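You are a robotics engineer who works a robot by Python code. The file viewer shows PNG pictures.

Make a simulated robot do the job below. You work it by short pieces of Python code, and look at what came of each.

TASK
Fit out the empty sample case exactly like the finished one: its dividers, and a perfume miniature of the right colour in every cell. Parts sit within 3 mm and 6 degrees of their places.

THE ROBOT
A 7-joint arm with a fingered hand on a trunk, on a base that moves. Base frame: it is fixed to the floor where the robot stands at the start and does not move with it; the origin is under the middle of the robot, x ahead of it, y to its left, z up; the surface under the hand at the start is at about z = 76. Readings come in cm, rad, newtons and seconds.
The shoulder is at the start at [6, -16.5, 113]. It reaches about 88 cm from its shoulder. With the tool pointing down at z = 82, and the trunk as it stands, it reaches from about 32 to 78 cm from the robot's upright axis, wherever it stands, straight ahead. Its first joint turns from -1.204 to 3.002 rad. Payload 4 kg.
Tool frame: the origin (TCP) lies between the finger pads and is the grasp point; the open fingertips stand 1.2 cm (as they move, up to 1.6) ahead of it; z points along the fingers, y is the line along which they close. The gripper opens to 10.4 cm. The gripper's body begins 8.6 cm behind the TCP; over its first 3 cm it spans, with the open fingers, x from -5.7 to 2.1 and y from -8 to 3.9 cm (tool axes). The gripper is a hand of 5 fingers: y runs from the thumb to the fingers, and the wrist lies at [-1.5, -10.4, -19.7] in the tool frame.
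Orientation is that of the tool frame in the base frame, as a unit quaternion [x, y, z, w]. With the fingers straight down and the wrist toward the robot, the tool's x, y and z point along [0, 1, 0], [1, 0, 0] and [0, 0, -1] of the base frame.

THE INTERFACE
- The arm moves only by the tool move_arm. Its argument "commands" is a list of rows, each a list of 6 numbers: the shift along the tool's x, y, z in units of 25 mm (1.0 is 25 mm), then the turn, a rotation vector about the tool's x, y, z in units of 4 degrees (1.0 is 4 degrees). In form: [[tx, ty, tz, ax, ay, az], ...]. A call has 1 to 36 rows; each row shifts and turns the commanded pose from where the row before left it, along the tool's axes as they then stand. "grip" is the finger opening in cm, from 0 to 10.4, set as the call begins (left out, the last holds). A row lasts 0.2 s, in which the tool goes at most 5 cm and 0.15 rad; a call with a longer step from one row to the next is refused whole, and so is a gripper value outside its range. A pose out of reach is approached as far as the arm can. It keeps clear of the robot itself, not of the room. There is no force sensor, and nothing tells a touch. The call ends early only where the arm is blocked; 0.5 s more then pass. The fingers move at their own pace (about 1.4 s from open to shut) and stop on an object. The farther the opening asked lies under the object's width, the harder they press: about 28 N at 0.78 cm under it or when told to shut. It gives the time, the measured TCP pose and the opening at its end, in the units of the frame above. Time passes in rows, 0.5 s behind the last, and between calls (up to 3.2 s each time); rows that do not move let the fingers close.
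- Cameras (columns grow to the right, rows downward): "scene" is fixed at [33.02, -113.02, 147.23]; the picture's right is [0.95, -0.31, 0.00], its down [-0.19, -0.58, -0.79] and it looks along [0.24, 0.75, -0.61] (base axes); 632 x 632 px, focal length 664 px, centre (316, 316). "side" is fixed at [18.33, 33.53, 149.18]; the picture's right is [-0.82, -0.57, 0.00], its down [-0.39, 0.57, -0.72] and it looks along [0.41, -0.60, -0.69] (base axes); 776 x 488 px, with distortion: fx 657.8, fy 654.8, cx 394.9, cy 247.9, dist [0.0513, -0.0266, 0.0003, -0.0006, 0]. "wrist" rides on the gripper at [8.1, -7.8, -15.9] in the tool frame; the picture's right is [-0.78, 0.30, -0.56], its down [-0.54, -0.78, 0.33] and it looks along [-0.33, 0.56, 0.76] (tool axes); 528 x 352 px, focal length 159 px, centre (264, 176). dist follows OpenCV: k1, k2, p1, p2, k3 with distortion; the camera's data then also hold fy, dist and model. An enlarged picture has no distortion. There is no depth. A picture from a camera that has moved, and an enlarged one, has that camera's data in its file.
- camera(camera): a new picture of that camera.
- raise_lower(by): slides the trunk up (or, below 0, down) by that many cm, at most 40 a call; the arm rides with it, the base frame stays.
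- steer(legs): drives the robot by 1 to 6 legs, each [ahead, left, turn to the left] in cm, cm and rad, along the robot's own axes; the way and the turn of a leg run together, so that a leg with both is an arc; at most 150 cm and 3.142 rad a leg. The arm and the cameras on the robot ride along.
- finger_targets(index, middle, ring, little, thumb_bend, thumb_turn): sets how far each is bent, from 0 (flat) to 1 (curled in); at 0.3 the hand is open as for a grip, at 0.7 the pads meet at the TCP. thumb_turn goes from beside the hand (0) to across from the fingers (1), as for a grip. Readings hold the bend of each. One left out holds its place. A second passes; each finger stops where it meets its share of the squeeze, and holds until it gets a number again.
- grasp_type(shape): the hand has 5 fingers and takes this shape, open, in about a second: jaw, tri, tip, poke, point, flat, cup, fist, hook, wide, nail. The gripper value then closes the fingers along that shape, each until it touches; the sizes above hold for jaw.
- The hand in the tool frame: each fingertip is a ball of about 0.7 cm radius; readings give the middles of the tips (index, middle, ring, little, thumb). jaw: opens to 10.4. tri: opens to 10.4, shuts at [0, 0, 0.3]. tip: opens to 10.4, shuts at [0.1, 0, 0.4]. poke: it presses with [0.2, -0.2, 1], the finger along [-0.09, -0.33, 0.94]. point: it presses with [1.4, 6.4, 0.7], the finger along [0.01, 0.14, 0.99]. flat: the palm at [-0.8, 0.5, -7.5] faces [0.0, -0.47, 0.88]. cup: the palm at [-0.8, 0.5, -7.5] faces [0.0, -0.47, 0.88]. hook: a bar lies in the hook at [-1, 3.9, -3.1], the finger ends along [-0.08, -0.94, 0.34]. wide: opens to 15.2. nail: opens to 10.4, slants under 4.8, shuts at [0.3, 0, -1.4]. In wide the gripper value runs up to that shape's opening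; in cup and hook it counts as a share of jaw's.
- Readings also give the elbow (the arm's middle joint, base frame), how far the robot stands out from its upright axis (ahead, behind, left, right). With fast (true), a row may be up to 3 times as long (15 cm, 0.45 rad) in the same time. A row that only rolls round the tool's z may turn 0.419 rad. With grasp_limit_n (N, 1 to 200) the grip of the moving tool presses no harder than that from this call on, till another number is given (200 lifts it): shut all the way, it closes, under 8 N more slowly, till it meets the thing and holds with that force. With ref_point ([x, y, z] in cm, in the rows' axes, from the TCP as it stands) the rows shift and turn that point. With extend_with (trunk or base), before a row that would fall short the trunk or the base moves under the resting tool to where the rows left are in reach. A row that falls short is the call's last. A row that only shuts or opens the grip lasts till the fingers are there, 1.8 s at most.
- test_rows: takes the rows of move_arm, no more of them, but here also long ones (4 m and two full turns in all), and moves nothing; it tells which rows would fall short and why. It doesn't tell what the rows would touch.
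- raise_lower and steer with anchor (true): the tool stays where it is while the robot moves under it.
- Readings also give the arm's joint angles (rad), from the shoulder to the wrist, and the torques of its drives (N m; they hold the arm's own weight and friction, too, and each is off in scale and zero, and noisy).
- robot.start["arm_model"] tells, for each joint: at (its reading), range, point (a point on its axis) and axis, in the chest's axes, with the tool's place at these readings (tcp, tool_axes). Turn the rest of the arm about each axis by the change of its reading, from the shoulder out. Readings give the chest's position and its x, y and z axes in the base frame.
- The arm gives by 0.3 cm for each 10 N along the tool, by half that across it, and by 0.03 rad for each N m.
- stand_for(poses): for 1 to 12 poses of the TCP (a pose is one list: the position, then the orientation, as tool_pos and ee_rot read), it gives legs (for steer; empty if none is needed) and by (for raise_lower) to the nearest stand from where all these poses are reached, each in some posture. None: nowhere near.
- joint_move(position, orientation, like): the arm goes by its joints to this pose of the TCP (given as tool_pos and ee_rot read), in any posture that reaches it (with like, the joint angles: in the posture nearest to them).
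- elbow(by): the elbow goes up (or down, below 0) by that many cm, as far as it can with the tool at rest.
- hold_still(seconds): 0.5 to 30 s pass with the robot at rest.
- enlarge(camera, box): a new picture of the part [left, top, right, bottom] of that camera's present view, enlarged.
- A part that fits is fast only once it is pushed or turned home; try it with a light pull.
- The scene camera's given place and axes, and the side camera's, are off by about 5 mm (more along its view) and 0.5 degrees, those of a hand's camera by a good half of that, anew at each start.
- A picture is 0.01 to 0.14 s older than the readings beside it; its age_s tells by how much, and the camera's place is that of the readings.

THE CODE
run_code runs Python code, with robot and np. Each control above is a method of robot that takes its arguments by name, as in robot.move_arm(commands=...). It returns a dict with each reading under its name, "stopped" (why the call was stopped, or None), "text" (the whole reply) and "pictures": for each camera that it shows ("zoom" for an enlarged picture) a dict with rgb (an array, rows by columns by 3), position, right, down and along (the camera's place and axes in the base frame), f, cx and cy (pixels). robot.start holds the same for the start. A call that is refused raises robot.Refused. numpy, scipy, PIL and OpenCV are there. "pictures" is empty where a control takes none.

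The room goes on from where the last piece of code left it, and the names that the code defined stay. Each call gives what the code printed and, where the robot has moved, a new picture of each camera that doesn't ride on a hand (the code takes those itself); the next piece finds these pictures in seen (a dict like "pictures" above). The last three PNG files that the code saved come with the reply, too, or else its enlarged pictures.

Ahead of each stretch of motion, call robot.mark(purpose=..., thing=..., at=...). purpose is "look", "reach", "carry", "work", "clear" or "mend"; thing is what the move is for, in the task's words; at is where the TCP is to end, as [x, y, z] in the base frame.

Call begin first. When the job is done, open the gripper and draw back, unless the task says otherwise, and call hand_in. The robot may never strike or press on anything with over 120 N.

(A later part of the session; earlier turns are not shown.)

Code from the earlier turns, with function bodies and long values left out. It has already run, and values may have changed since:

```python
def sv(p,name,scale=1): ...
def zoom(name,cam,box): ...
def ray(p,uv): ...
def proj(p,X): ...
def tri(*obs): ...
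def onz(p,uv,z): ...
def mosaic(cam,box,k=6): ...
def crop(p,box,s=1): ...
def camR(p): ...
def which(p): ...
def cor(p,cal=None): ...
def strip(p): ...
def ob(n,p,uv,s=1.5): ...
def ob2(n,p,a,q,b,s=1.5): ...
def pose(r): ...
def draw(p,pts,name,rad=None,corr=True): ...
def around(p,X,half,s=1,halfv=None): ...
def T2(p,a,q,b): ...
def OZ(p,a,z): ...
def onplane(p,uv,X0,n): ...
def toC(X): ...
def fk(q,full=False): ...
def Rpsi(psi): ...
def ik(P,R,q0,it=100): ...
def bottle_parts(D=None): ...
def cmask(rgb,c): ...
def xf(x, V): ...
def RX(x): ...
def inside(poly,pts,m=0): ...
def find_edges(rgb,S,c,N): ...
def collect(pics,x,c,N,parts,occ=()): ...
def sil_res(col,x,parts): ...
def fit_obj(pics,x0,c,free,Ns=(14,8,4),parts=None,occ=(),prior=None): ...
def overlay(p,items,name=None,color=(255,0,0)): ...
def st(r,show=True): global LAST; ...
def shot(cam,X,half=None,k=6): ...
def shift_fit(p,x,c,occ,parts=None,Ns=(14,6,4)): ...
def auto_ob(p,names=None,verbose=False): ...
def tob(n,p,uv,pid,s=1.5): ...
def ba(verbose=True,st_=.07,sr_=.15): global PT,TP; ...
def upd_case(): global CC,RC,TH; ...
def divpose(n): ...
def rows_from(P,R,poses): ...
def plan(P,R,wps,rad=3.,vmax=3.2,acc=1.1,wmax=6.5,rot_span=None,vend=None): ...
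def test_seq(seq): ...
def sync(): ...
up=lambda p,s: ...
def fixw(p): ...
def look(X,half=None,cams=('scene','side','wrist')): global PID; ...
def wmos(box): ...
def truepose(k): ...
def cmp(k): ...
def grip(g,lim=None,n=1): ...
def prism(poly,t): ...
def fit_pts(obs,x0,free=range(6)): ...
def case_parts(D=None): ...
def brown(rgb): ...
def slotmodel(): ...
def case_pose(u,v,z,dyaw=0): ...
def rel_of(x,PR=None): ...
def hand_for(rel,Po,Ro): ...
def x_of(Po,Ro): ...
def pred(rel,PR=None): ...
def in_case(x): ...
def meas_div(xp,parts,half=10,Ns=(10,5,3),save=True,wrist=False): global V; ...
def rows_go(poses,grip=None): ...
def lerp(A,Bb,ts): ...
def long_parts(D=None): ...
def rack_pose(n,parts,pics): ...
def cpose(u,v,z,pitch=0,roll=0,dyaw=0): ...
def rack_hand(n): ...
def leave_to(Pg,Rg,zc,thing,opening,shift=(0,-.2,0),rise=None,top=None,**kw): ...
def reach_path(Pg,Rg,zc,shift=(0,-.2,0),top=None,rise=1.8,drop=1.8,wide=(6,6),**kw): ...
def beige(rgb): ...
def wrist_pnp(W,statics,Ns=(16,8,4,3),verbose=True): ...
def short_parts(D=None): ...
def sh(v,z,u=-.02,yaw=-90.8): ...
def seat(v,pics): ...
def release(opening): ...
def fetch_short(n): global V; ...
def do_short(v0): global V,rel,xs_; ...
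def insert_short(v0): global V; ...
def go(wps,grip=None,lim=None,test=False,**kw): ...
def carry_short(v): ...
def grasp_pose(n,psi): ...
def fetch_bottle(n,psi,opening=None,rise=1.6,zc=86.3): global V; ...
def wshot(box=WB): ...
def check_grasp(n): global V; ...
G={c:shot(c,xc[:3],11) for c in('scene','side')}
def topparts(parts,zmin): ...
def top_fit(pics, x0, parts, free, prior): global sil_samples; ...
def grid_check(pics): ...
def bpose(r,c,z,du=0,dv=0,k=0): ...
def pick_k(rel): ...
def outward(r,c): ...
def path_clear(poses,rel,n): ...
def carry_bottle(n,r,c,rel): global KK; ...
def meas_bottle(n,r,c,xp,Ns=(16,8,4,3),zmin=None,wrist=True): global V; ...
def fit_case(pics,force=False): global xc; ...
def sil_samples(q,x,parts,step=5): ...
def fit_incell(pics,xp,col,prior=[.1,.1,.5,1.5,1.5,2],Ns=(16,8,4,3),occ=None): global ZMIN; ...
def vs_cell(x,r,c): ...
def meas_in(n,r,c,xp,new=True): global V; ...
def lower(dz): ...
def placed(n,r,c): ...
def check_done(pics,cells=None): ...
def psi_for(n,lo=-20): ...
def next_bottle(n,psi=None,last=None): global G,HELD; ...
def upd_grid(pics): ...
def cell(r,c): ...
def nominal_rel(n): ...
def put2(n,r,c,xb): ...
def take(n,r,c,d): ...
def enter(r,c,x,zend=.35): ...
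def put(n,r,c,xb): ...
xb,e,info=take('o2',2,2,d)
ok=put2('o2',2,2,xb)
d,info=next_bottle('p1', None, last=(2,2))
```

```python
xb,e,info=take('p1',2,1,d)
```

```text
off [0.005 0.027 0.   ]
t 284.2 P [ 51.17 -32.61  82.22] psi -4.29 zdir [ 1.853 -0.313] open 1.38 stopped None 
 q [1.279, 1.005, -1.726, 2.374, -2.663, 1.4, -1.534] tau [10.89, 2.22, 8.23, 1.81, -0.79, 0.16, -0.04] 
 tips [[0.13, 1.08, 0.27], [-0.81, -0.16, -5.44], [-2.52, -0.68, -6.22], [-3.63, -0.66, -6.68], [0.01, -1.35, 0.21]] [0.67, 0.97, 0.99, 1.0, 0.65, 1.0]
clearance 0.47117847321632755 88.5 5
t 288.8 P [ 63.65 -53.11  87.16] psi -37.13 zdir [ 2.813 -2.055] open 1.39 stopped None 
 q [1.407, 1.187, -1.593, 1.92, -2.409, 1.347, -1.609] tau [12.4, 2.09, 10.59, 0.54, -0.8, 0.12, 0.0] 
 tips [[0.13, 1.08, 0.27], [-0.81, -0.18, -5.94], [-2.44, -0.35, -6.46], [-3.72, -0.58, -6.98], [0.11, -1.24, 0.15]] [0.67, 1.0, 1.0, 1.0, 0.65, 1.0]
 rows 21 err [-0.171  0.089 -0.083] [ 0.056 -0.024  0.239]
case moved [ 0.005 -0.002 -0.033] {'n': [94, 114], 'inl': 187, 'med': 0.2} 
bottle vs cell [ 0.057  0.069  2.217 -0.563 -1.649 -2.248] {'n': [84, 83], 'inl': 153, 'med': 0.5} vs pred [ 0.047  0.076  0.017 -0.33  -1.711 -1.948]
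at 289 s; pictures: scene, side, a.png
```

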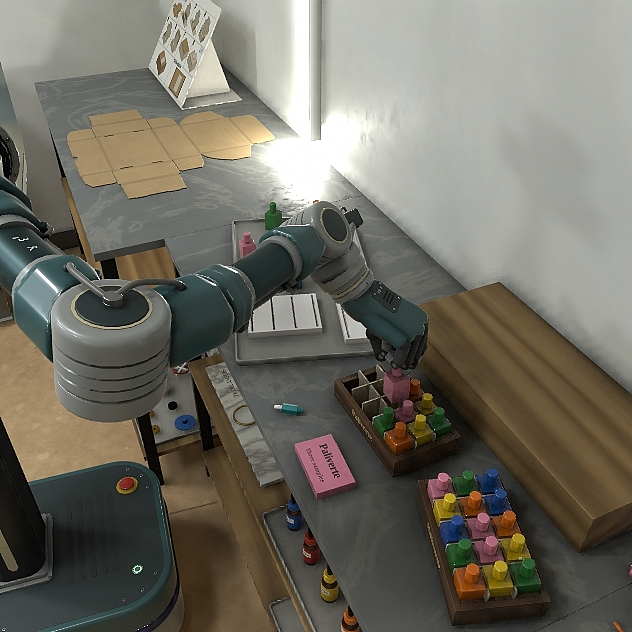

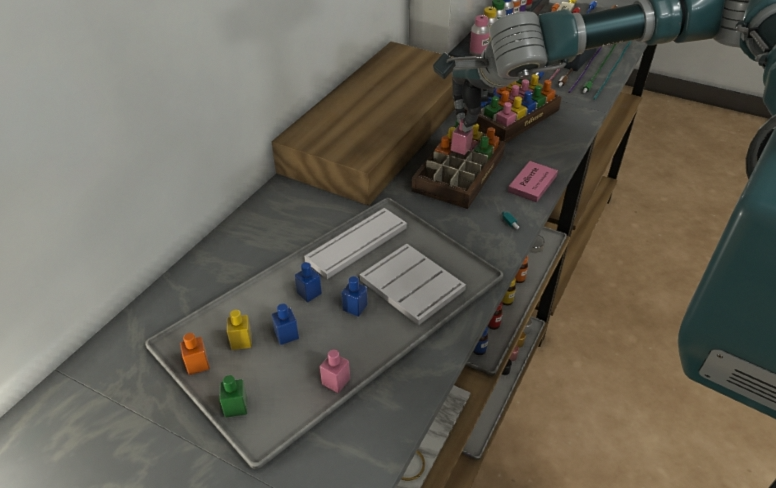

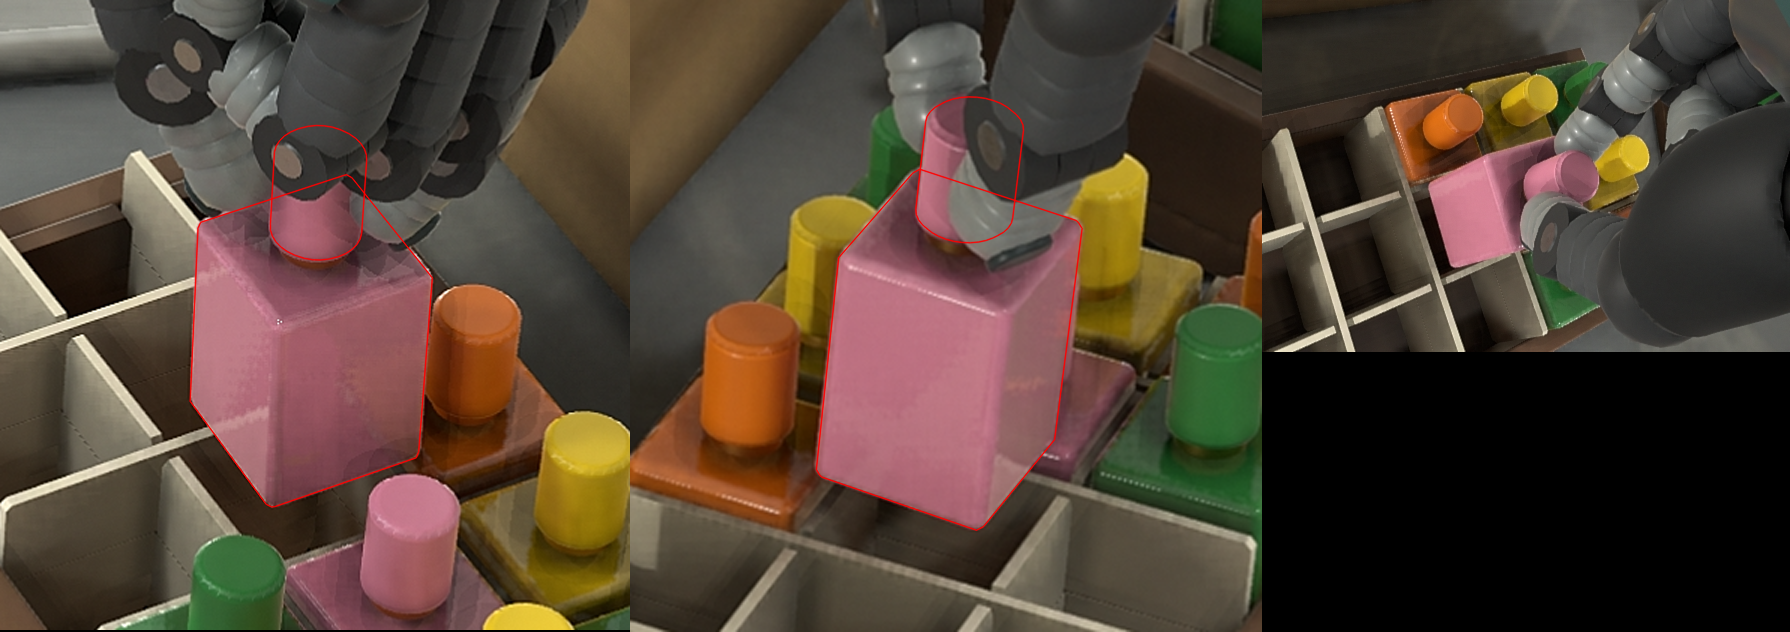

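```python
ok=put2('p1',2,1,xb)
print(ok)
```

```text
case moved [ 0.005 -0.002 -0.024] {'n': [94, 112], 'inl': 183, 'med': 0.21} 
bottle vs cell [ 0.057  0.059  2.231 -0.503 -1.617 -2.176] {'n': [84, 85], 'inl': 157, 'med': 0.54} vs pred [ 0.001 -0.01   0.014  0.055  0.04   0.072]
t 291.9 P [ 63.8  -53.12  85.34] psi -35.58 zdir [ 1.301 -1.779] open 1.39 stopped None 
 q [1.381, 1.175, -1.604, 1.885, -2.403, 1.304, -1.641] tau [12.23, 2.19, 10.39, 0.51, -0.83, -0.03, 0.0] 
 tips [[0.13, 1.08, 0.27], [-0.81, -0.18, -5.94], [-2.44, -0.35, -6.46], [-3.72, -0.58, -6.98], [0.11, -1.24, 0.15]] [0.67, 1.0, 1.0, 1.0, 0.65, 1.0]
 rows 9 err [-0.149  0.171 -0.021] [ 0.035 -0.134 -0.122]
in cell [ 0.017  0.12   0.394  0.793 -0.163  1.857] {'n': [61, 69], 'inl': 110, 'med': 0.34} vs pred [-0.     0.121  0.044  0.808 -0.052  2.157]
corr 0.0 0.0
t 294.1 P [ 63.9  -53.21  82.81] psi -35.47 zdir [ 1.302 -1.777] open 1.39 stopped None 
 q [1.332, 1.157, -1.621, 1.857, -2.45, 1.262, -1.604] tau [12.54, 2.69, 10.28, 0.61, -0.78, 0.05, -0.02] 
 tips [[0.13, 1.08, 0.27], [-0.81, -0.18, -5.94], [-2.44, -0.35, -6.46], [-3.72, -0.58, -6.98], [0.11, -1.24, 0.15]] [0.67, 1.0, 1.0, 1.0, 0.65, 1.0]
 rows 7 err [-0.049  0.081  0.123] [ 0.034 -0.132 -0.02 ]
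in cell [-0.021 -0.016 -2.278 -0.158  1.004 -1.872] {'n': [27, 34], 'inl': 46, 'med': 0.86} vs pred [-0.018 -0.14   0.002 -1.103  1.024 -3.729]
True
at 295 s; pictures: scene, side, a.png
```

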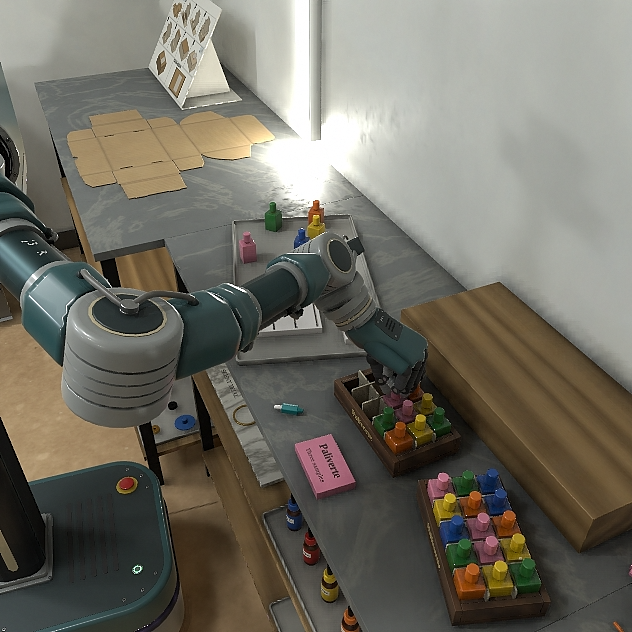

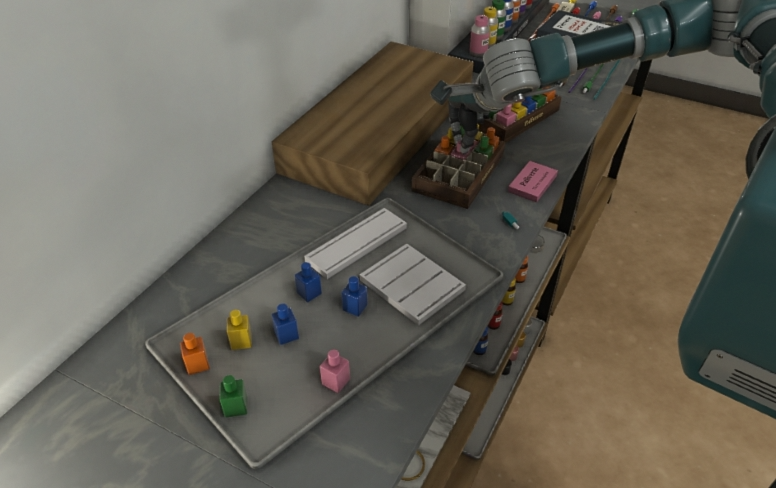

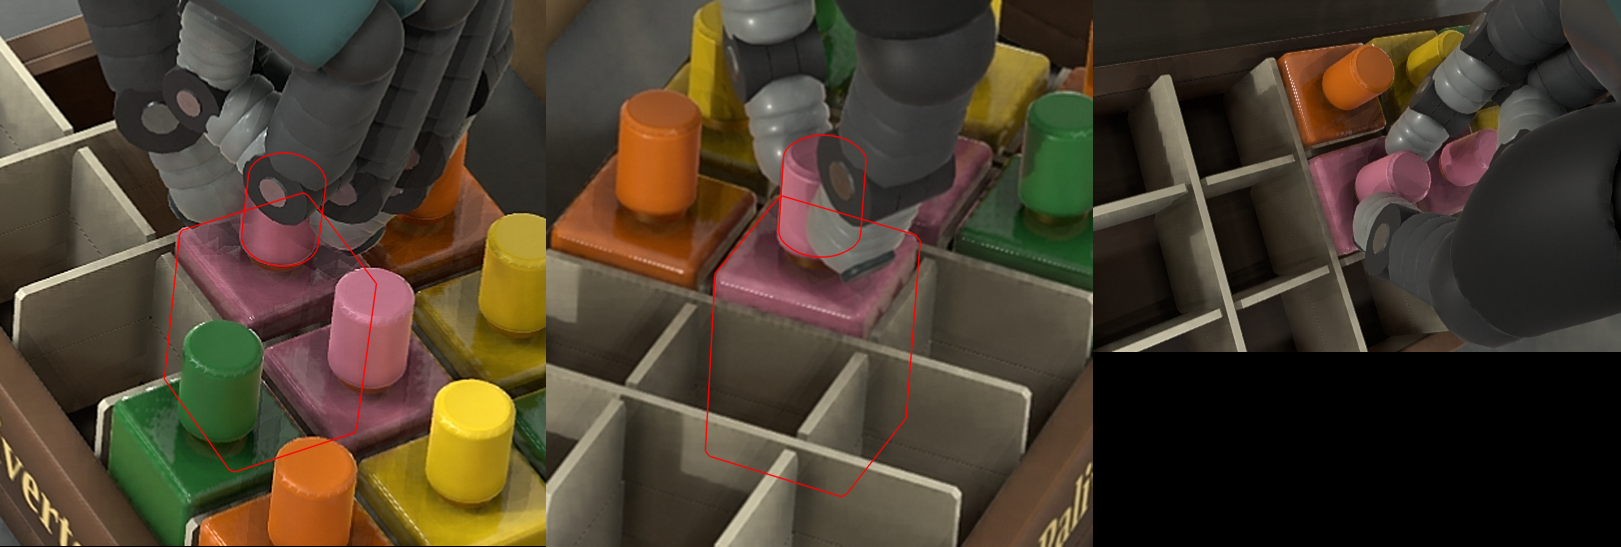

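```python
d,info=next_bottle('b3', None, last=(2,1)); upd_grid(list(G.values()))
```

```text
t 296.1 P [ 63.9  -53.21  82.83] psi -35.47 zdir [ 1.302 -1.777] open 2.38 stopped None 
 q [1.332, 1.157, -1.621, 1.857, -2.45, 1.262, -1.604] tau [12.34, 3.09, 10.09, 0.78, -0.72, 0.13, -0.03] 
 tips [[0.03, 1.77, 0.35], [-0.81, -0.42, -4.96], [-2.53, -0.69, -5.84], [-3.69, -0.8, -6.41], [-0.02, -1.89, 0.28]] [0.61, 0.95, 0.97, 0.97, 0.61, 1.0]
t 300.6 P [ 66.66 -14.26  82.15] psi 32.20 zdir [1.689 1.162] open 2.45 stopped None 
 q [1.368, 0.48, -1.635, 1.662, -2.262, 0.92, -2.3] tau [16.84, 1.12, 10.67, 1.2, -0.54, -0.48, -0.02] 
 tips [[0.03, 1.77, 0.35], [-0.89, -0.41, -4.62], [-2.48, -0.68, -5.57], [-3.6, -0.79, -6.25], [-0.02, -1.89, 0.28]] [0.61, 0.93, 0.95, 0.96, 0.6, 1.0]
 rows 21 err [-0.214  0.033  0.025] [ 0.097  0.003 -0.036]
cap in tool [ 0.055 -0.149  0.374] want [0.18, -0.1, 0.37] {'n': [100], 'inl': 100, 'med': 0.26}
case moved [-0.002 -0.002  0.003] {'n': [212, 182], 'inl': 371, 'med': 0.26} updated
placed (2, 1) p [ 0.011  0.026 -2.271  0.073  0.436  0.249] {'n': [61, 41], 'inl': 100, 'med': 0.2}
grid ['L-1.58/0.04(140)', 'L1.53/0.05(86)', 'S4.70/-0.3(123)', 'S1.61/0.3(83)', 'S-1.51/-0.6(53)', 'S-4.61/-0.2(33)']
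at 301 s; pictures: scene, side, a.png
```

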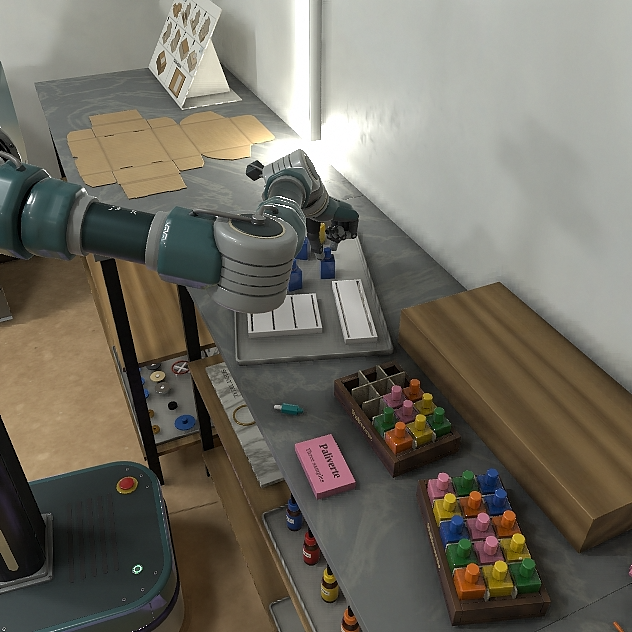

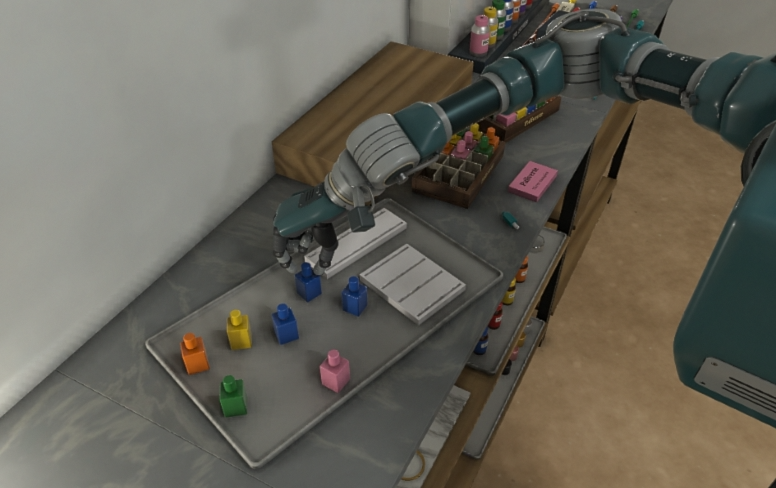

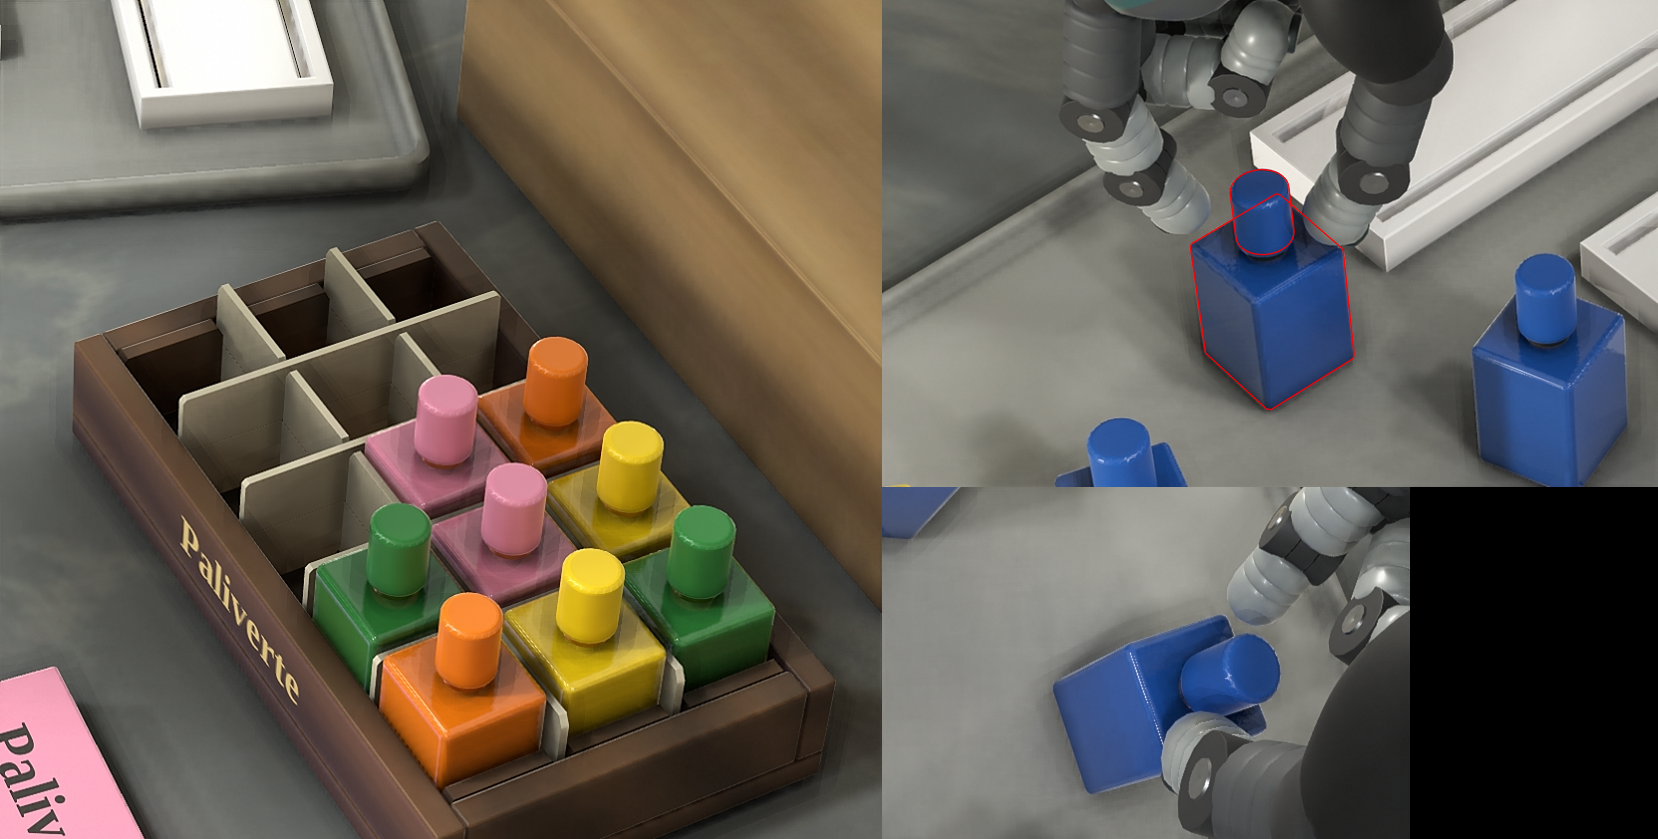

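```python
xb,e,info=take('b3',2,0,d)
```

```text
off [-0.122 -0.052  0.   ]
t 302.6 P [ 66.68 -14.22  82.12] psi 32.20 zdir [1.689 1.162] open 1.11 stopped None 
 q [1.368, 0.478, -1.635, 1.662, -2.264, 0.918, -2.299] tau [17.35, 1.05, 10.79, 0.96, -0.48, -0.35, -0.04] 
 tips [[0.13, 1.15, 0.37], [-0.89, -0.31, -5.43], [-2.51, -0.67, -6.19], [-3.57, -0.69, -6.72], [0.02, -1.27, 0.27]] [0.67, 0.97, 1.0, 1.0, 0.65, 1.0]
clearance 0.49696886775351556 88.5 5
t 307.8 P [ 60.49 -53.43  87.22] psi -37.48 zdir [ 2.552 -2.064] open 1.24 stopped None 
 q [1.429, 1.267, -1.607, 2.032, -2.4, 1.379, -1.592] tau [11.12, 1.92, 10.21, 0.48, -0.82, 0.11, 0.0] 
 tips [[0.13, 1.15, 0.37], [-0.88, -0.17, -5.84], [-2.47, -0.44, -6.45], [-3.65, -0.47, -6.96], [-0.01, -1.31, 0.24]] [0.67, 1.0, 1.0, 1.0, 0.65, 1.0]
 rows 24 err [-0.16   0.192 -0.023] [ 0.065  0.224 -0.128]
case moved [ 0.006 -0.005  0.031] {'n': [148, 97], 'inl': 233, 'med': 0.17} 
bottle vs cell [-0.345  0.099  2.329  0.517 -0.401  0.397] {'n': [79, 92], 'inl': 161, 'med': 0.22} vs pred [-0.237  0.067  0.129  0.567 -0.326  0.697]
at 308 s; pictures: scene, side, a.png
```

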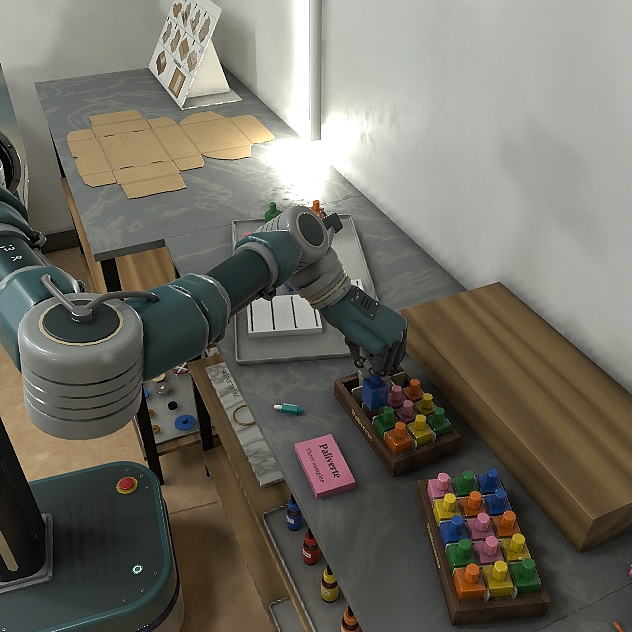

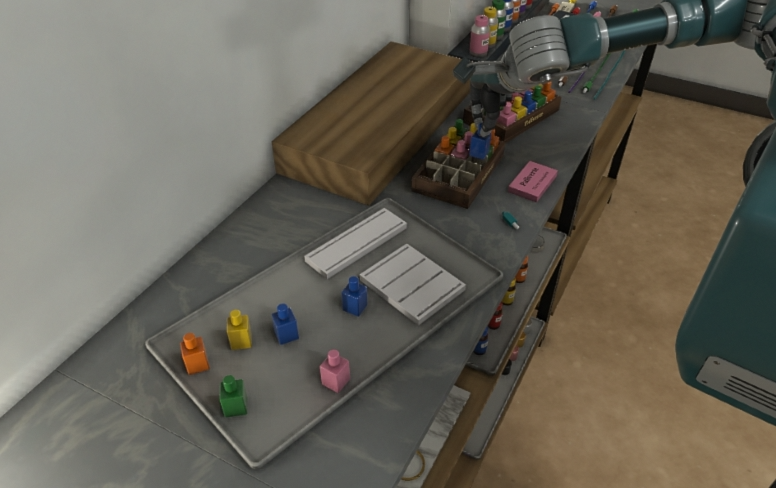

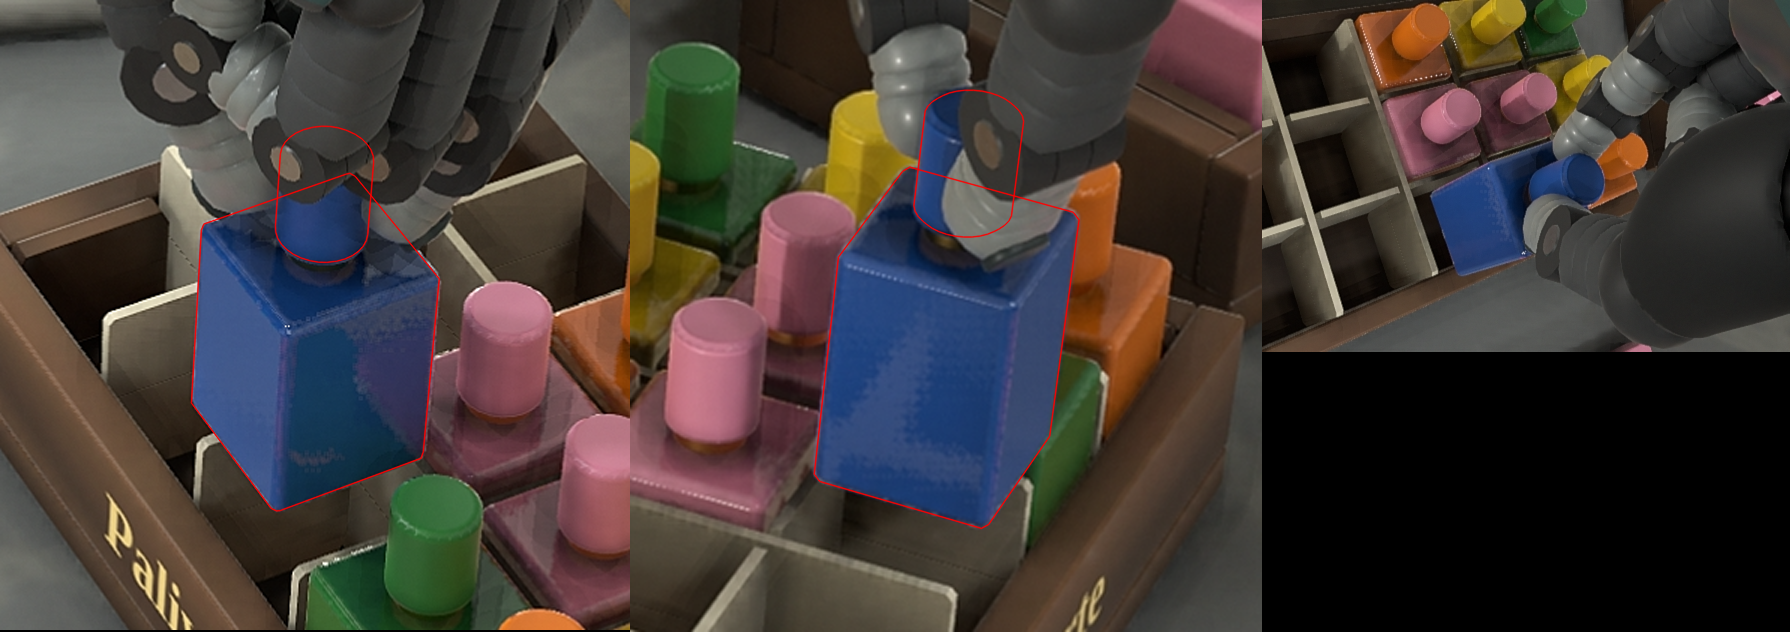

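```python
ok=put2('b3',2,0,xb)
print(ok)
```

```text
case moved [ 0.005 -0.002  0.025] {'n': [147, 97], 'inl': 229, 'med': 0.19} 
bottle vs cell [-0.341  0.099  2.338  0.541 -0.428  0.374] {'n': [80, 92], 'inl': 163, 'med': 0.22} vs pred [ 0.004  0.001  0.009  0.028 -0.024 -0.023]
t 310.9 P [ 60.96 -53.38  85.47] psi -38.02 zdir [ 2.122 -2.787] open 1.24 stopped None 
 q [1.396, 1.239, -1.625, 2.004, -2.436, 1.37, -1.56] tau [11.12, 2.22, 10.08, 0.52, -0.85, 0.06, -0.01] 
 tips [[0.13, 1.15, 0.37], [-0.88, -0.17, -5.84], [-2.47, -0.44, -6.45], [-3.65, -0.47, -6.96], [-0.01, -1.31, 0.24]] [0.67, 1.0, 1.0, 1.0, 0.65, 1.0]
 rows 9 err [-0.092  0.236  0.213] [-0.04   0.276 -0.042]
in cell [ 0.014  0.106  0.434  0.398 -0.205 -0.625] {'n': [43, 86], 'inl': 115, 'med': 0.33} vs pred [-0.021  0.105  0.084  0.422 -0.148 -0.325]
corr 0 0.0
t 313.1 P [ 60.85 -53.57  82.57] psi -37.87 zdir [ 2.076 -2.682] open 1.24 stopped None 
 q [1.342, 1.222, -1.646, 1.974, -2.491, 1.323, -1.522] tau [11.0, 2.62, 9.57, 0.81, -0.71, 0.1, -0.01] 
 tips [[0.13, 1.15, 0.37], [-0.88, -0.17, -5.84], [-2.47, -0.44, -6.45], [-3.65, -0.47, -6.96], [-0.01, -1.31, 0.24]] [0.67, 1.0, 1.0, 1.0, 0.65, 1.0]
 rows 7 err [-0.202  0.046  0.027] [0.058 0.329 0.112]
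in cell [-0.014  0.028 -2.362  1.699  0.764  0.612] {'n': [9, 20], 'inl': 24, 'med': 0.44} vs pred [-0.017 -0.081 -0.082  1.155  1.14   1.237]
True
at 314 s; pictures: scene, side, a.png
```

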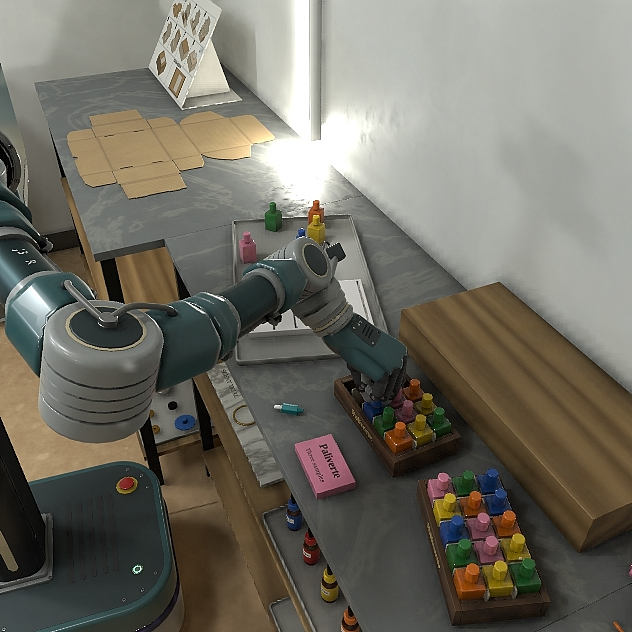

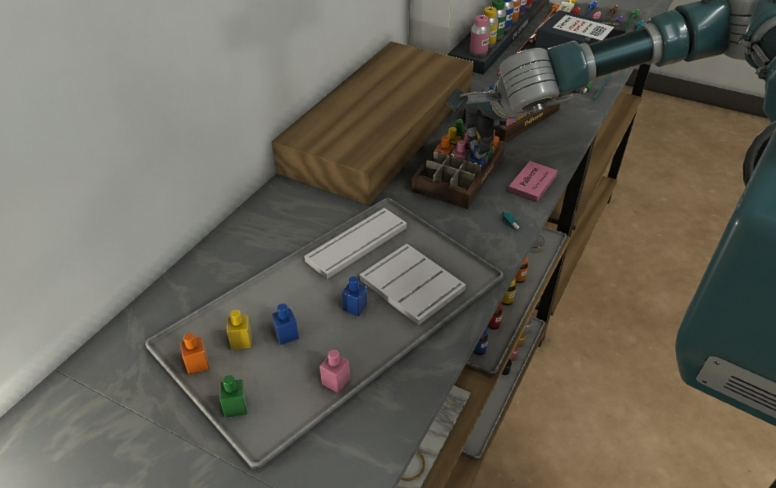

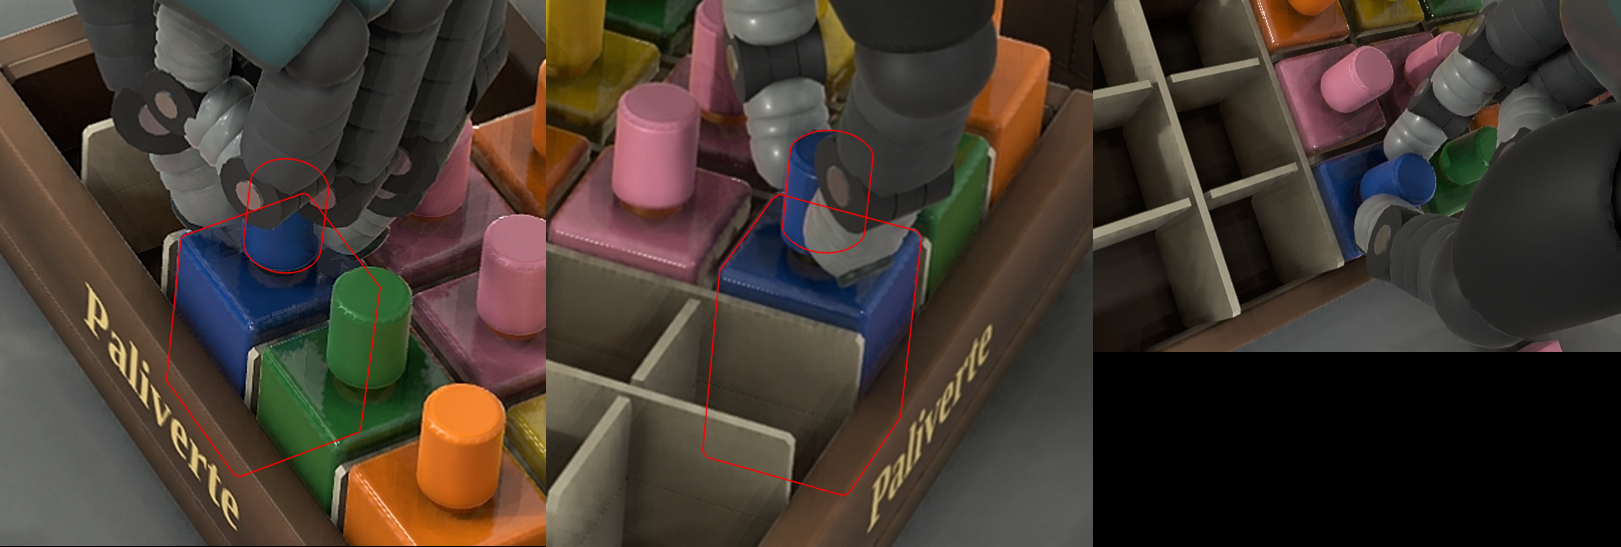

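```python
d,info=next_bottle('b2', -38, last=(2,0)); upd_grid(list(G.values()))
```

```text
t 315.1 P [ 60.85 -53.57  82.58] psi -37.97 zdir [ 2.228 -2.738] open 2.4 stopped None 
 q [1.342, 1.222, -1.646, 1.974, -2.491, 1.323, -1.52] tau [11.38, 3.09, 9.91, 0.86, -0.74, 0.19, -0.03] 
 tips [[-0.02, 1.84, 0.41], [-0.89, -0.39, -4.86], [-2.53, -0.67, -5.55], [-3.63, -0.86, -6.36], [0.0, -1.98, 0.33]] [0.61, 0.94, 0.96, 0.98, 0.62, 1.0]
t 319.5 P [ 59.25 -16.01  82.17] psi -38.15 zdir [ 1.573 -1.401] open 2.34 stopped None 
 q [1.531, 0.19, -1.88, 1.759, -2.19, 1.724, -0.841] tau [16.32, 0.95, 9.0, 0.54, -0.65, 0.69, -0.01] 
 tips [[-0.02, 1.84, 0.41], [-0.78, -0.36, -4.64], [-2.5, -0.7, -5.52], [-3.61, -0.83, -6.2], [0.0, -1.98, 0.33]] [0.61, 0.93, 0.95, 0.96, 0.62, 1.0]
 rows 20 err [-0.038  0.084  0.045] [-0.166 -0.001 -0.154]
cap in tool [0.321 0.099 0.433] want [0.18, -0.1, 0.37] {'n': [104], 'inl': 91, 'med': 0.45}
case moved [ 0.001  0.006 -0.02 ] {'n': [326, 110], 'inl': 426, 'med': 0.19} updated
placed (2, 0) b [-0.017 -0.089 -2.307 -0.214  0.463 -0.228] {'n': [45, 65], 'inl': 101, 'med': 0.43}
grid ['L-1.58/0.02(111)', 'L1.53/0.02(66)', 'S4.69/-0.3(89)', 'S1.60/0.1(45)', 'S-1.52/-0.0(44)', 'S-4.62/-0.3(42)']
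at 320 s; pictures: scene, side, a.png
```

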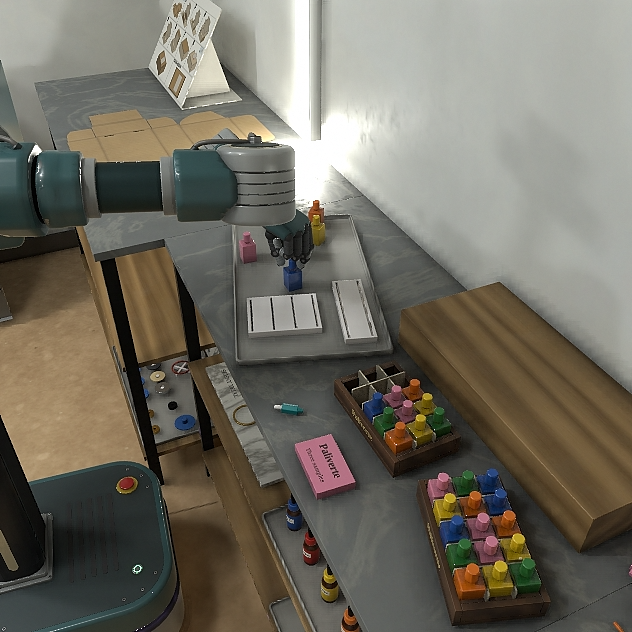

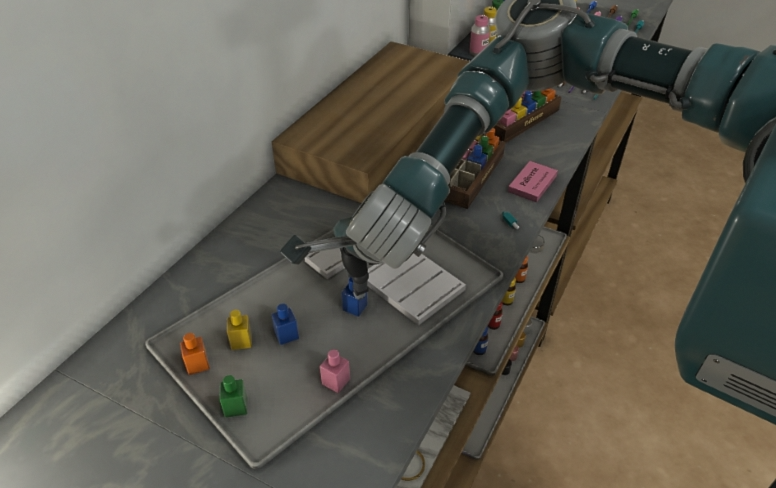

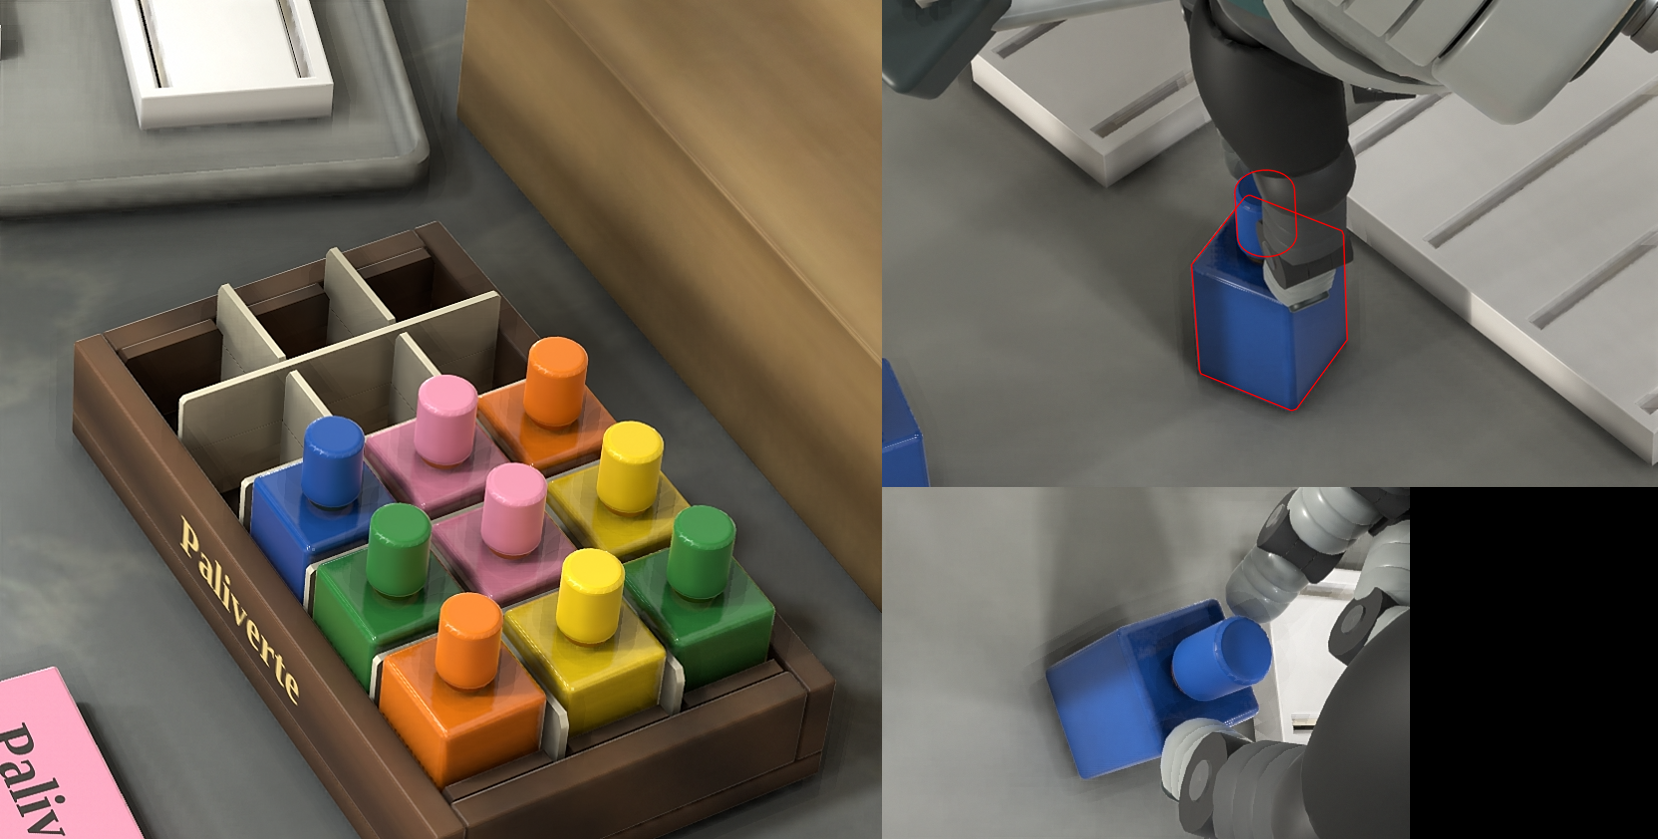

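```python
xb,e,info=take('b2',1,2,d)
```

```text
off [0.158 0.182 0.   ]
t 320.6 P [ 59.53 -15.95  82.12] psi -38.15 zdir [ 1.573 -1.401] open 2.34 stopped None 
 q [1.531, 0.188, -1.88, 1.749, -2.19, 1.719, -0.85] tau [16.78, 1.04, 9.05, 0.63, -0.6, 0.61, -0.08] 
 tips [[-0.02, 1.84, 0.41], [-0.78, -0.36, -4.64], [-2.5, -0.7, -5.52], [-3.61, -0.83, -6.2], [0.0, -1.98, 0.33]] [0.61, 0.93, 0.95, 0.96, 0.62, 1.0]
 rows 1 err [ 0.001  0.132 -0.005] [-0.166 -0.001 -0.154]
t 321.9 P [ 59.53 -15.99  82.13] psi -38.15 zdir [ 1.573 -1.401] open 1.35 stopped None 
 q [1.531, 0.188, -1.88, 1.749, -2.19, 1.719, -0.848] tau [16.51, 0.47, 9.28, 0.41, -0.61, 0.66, -0.03] 
 tips [[0.08, 1.32, 0.39], [-0.83, -0.28, -5.36], [-2.41, -0.6, -6.16], [-3.59, -0.78, -6.68], [0.0, -1.25, 0.21]] [0.66, 0.97, 0.99, 1.0, 0.66, 1.0]
clearance 0.5169798445780356 88.5 5
t 327.0 P [ 66.56 -49.43  87.34] psi -37.89 zdir [ 2.693 -2.38 ] open 1.35 stopped None 
 q [1.686, 1.025, -1.923, 1.847, -2.321, 1.316, -1.468] tau [13.96, -0.85, 10.18, 0.15, -0.85, 0.28, 0.01] 
 tips [[0.08, 1.32, 0.39], [-0.78, -0.28, -5.77], [-2.48, -0.5, -6.54], [-3.71, -0.6, -6.93], [0.0, -1.25, 0.21]] [0.66, 1.0, 1.0, 1.0, 0.66, 1.0]
 rows 23 err [-0.043  0.244  0.097] [-0.232  0.067 -0.067]
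case moved [ 0.006 -0.003 -0.001] {'n': [51, 77], 'inl': 118, 'med': 0.23} 
bottle vs cell [-0.021  0.093  2.311  0.473  0.63  -0.088] {'n': [84, 60], 'inl': 141, 'med': 0.3} vs pred [-0.153  0.073  0.111  0.382  0.689  0.212]
at 328 s; pictures: scene, side, a.png
```

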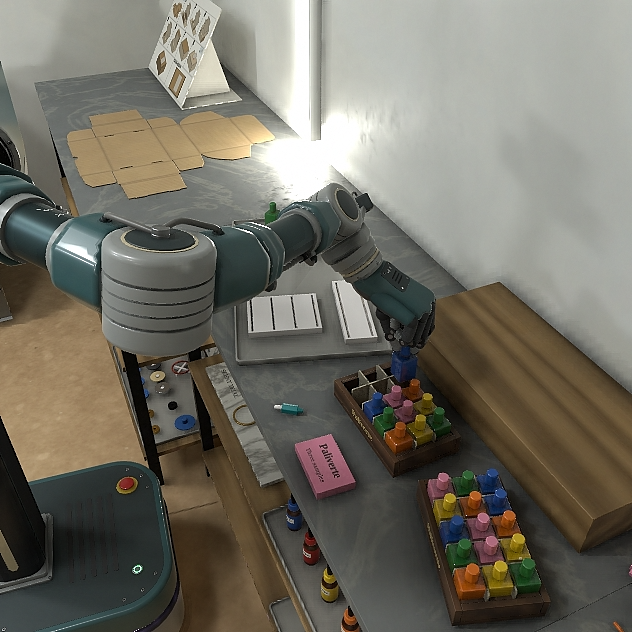

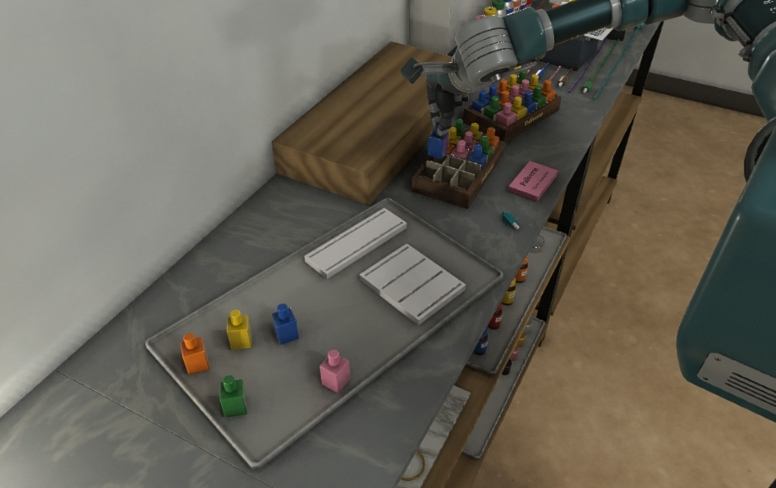

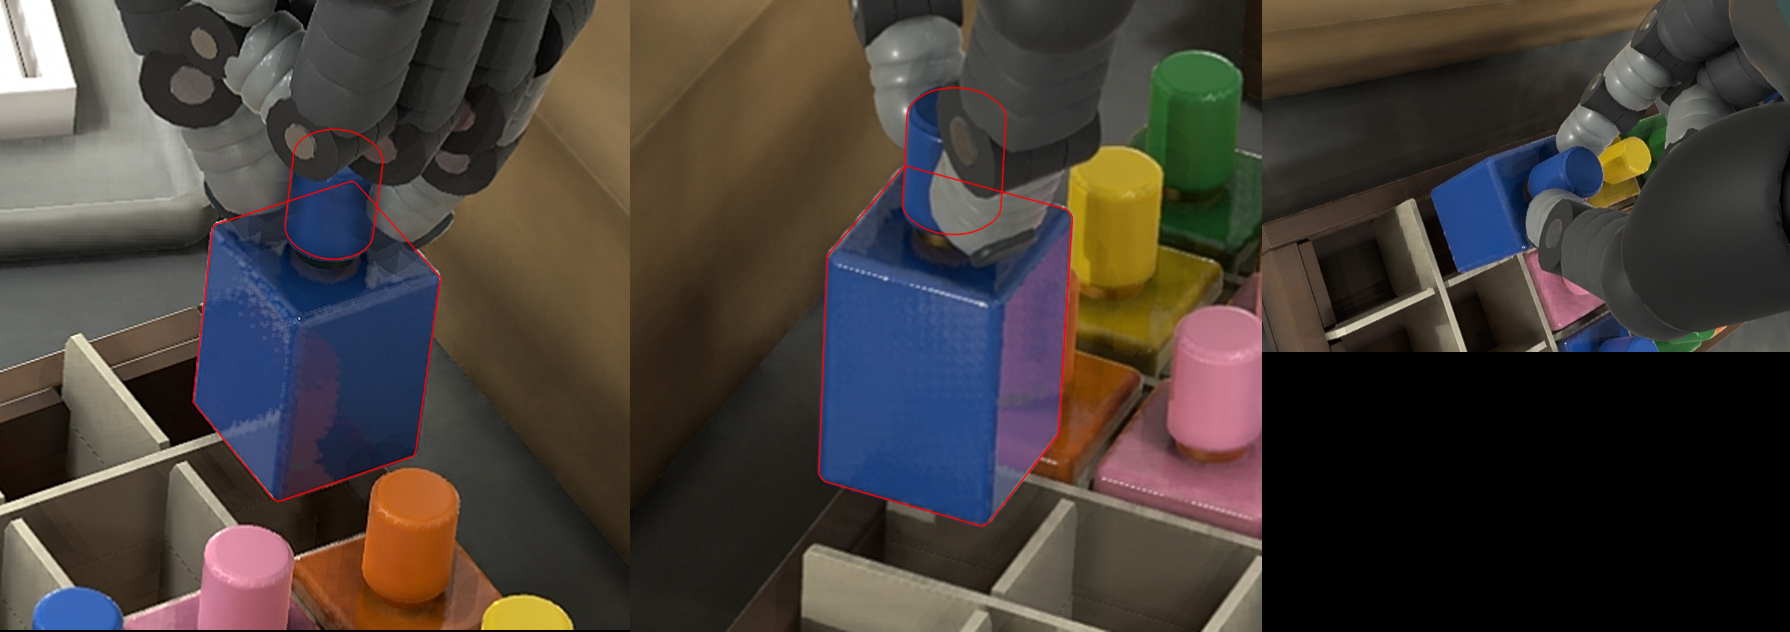

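```python
ok=put2('b2',1,2,xb)
print(ok)
```

```text
case moved [ 0.002 -0.003 -0.004] {'n': [53, 79], 'inl': 121, 'med': 0.21} 
bottle vs cell [-0.013  0.092  2.321  0.534  0.562  0.172] {'n': [84, 60], 'inl': 141, 'med': 0.36} vs pred [ 0.008 -0.     0.01   0.07  -0.059  0.261]
t 330.1 P [ 66.39 -49.55  85.39] psi -37.90 zdir [ 3.308 -2.334] open 1.35 stopped None 
 q [1.646, 1.021, -1.936, 1.84, -2.367, 1.29, -1.433] tau [13.97, -0.1, 10.12, 0.06, -0.82, 0.15, -0.04] 
 tips [[0.08, 1.32, 0.39], [-0.78, -0.28, -5.77], [-2.48, -0.5, -6.54], [-3.71, -0.6, -6.93], [0.0, -1.25, 0.21]] [0.66, 1.0, 1.0, 1.0, 0.66, 1.0]
 rows 9 err [-0.156  0.173  0.115] [0.266 0.08  0.419]
in cell [-0.05   0.077  0.3    1.324  0.126  0.66 ] {'n': [56, 47], 'inl': 93, 'med': 0.19} vs pred [-0.041  0.072 -0.05   1.294  0.307  0.96 ]
corr 0 0.0
t 332.4 P [ 66.47 -49.66  82.8 ] psi -38.40 zdir [ 3.19  -2.654] open 1.35 stopped None 
 q [1.623, 0.997, -1.981, 1.813, -2.396, 1.253, -1.381] tau [14.05, 0.64, 9.89, -0.1, -0.86, 0.2, -0.06] 
 tips [[0.08, 1.32, 0.39], [-0.78, -0.28, -5.77], [-2.48, -0.5, -6.54], [-3.71, -0.6, -6.93], [0.0, -1.25, 0.21]] [0.66, 1.0, 1.0, 1.0, 0.66, 1.0]
 rows 7 err [-0.076  0.063  0.105] [-0.024  0.175 -0.105]
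in cell [ 0.012 -0.026 -2.342  2.195  0.801  0.403] {'n': [7, 23], 'inl': 24, 'med': 0.32} vs pred [ 0.076 -0.094 -0.062  0.77   0.788 -0.257]
True
at 333 s; pictures: scene, side, a.png
```

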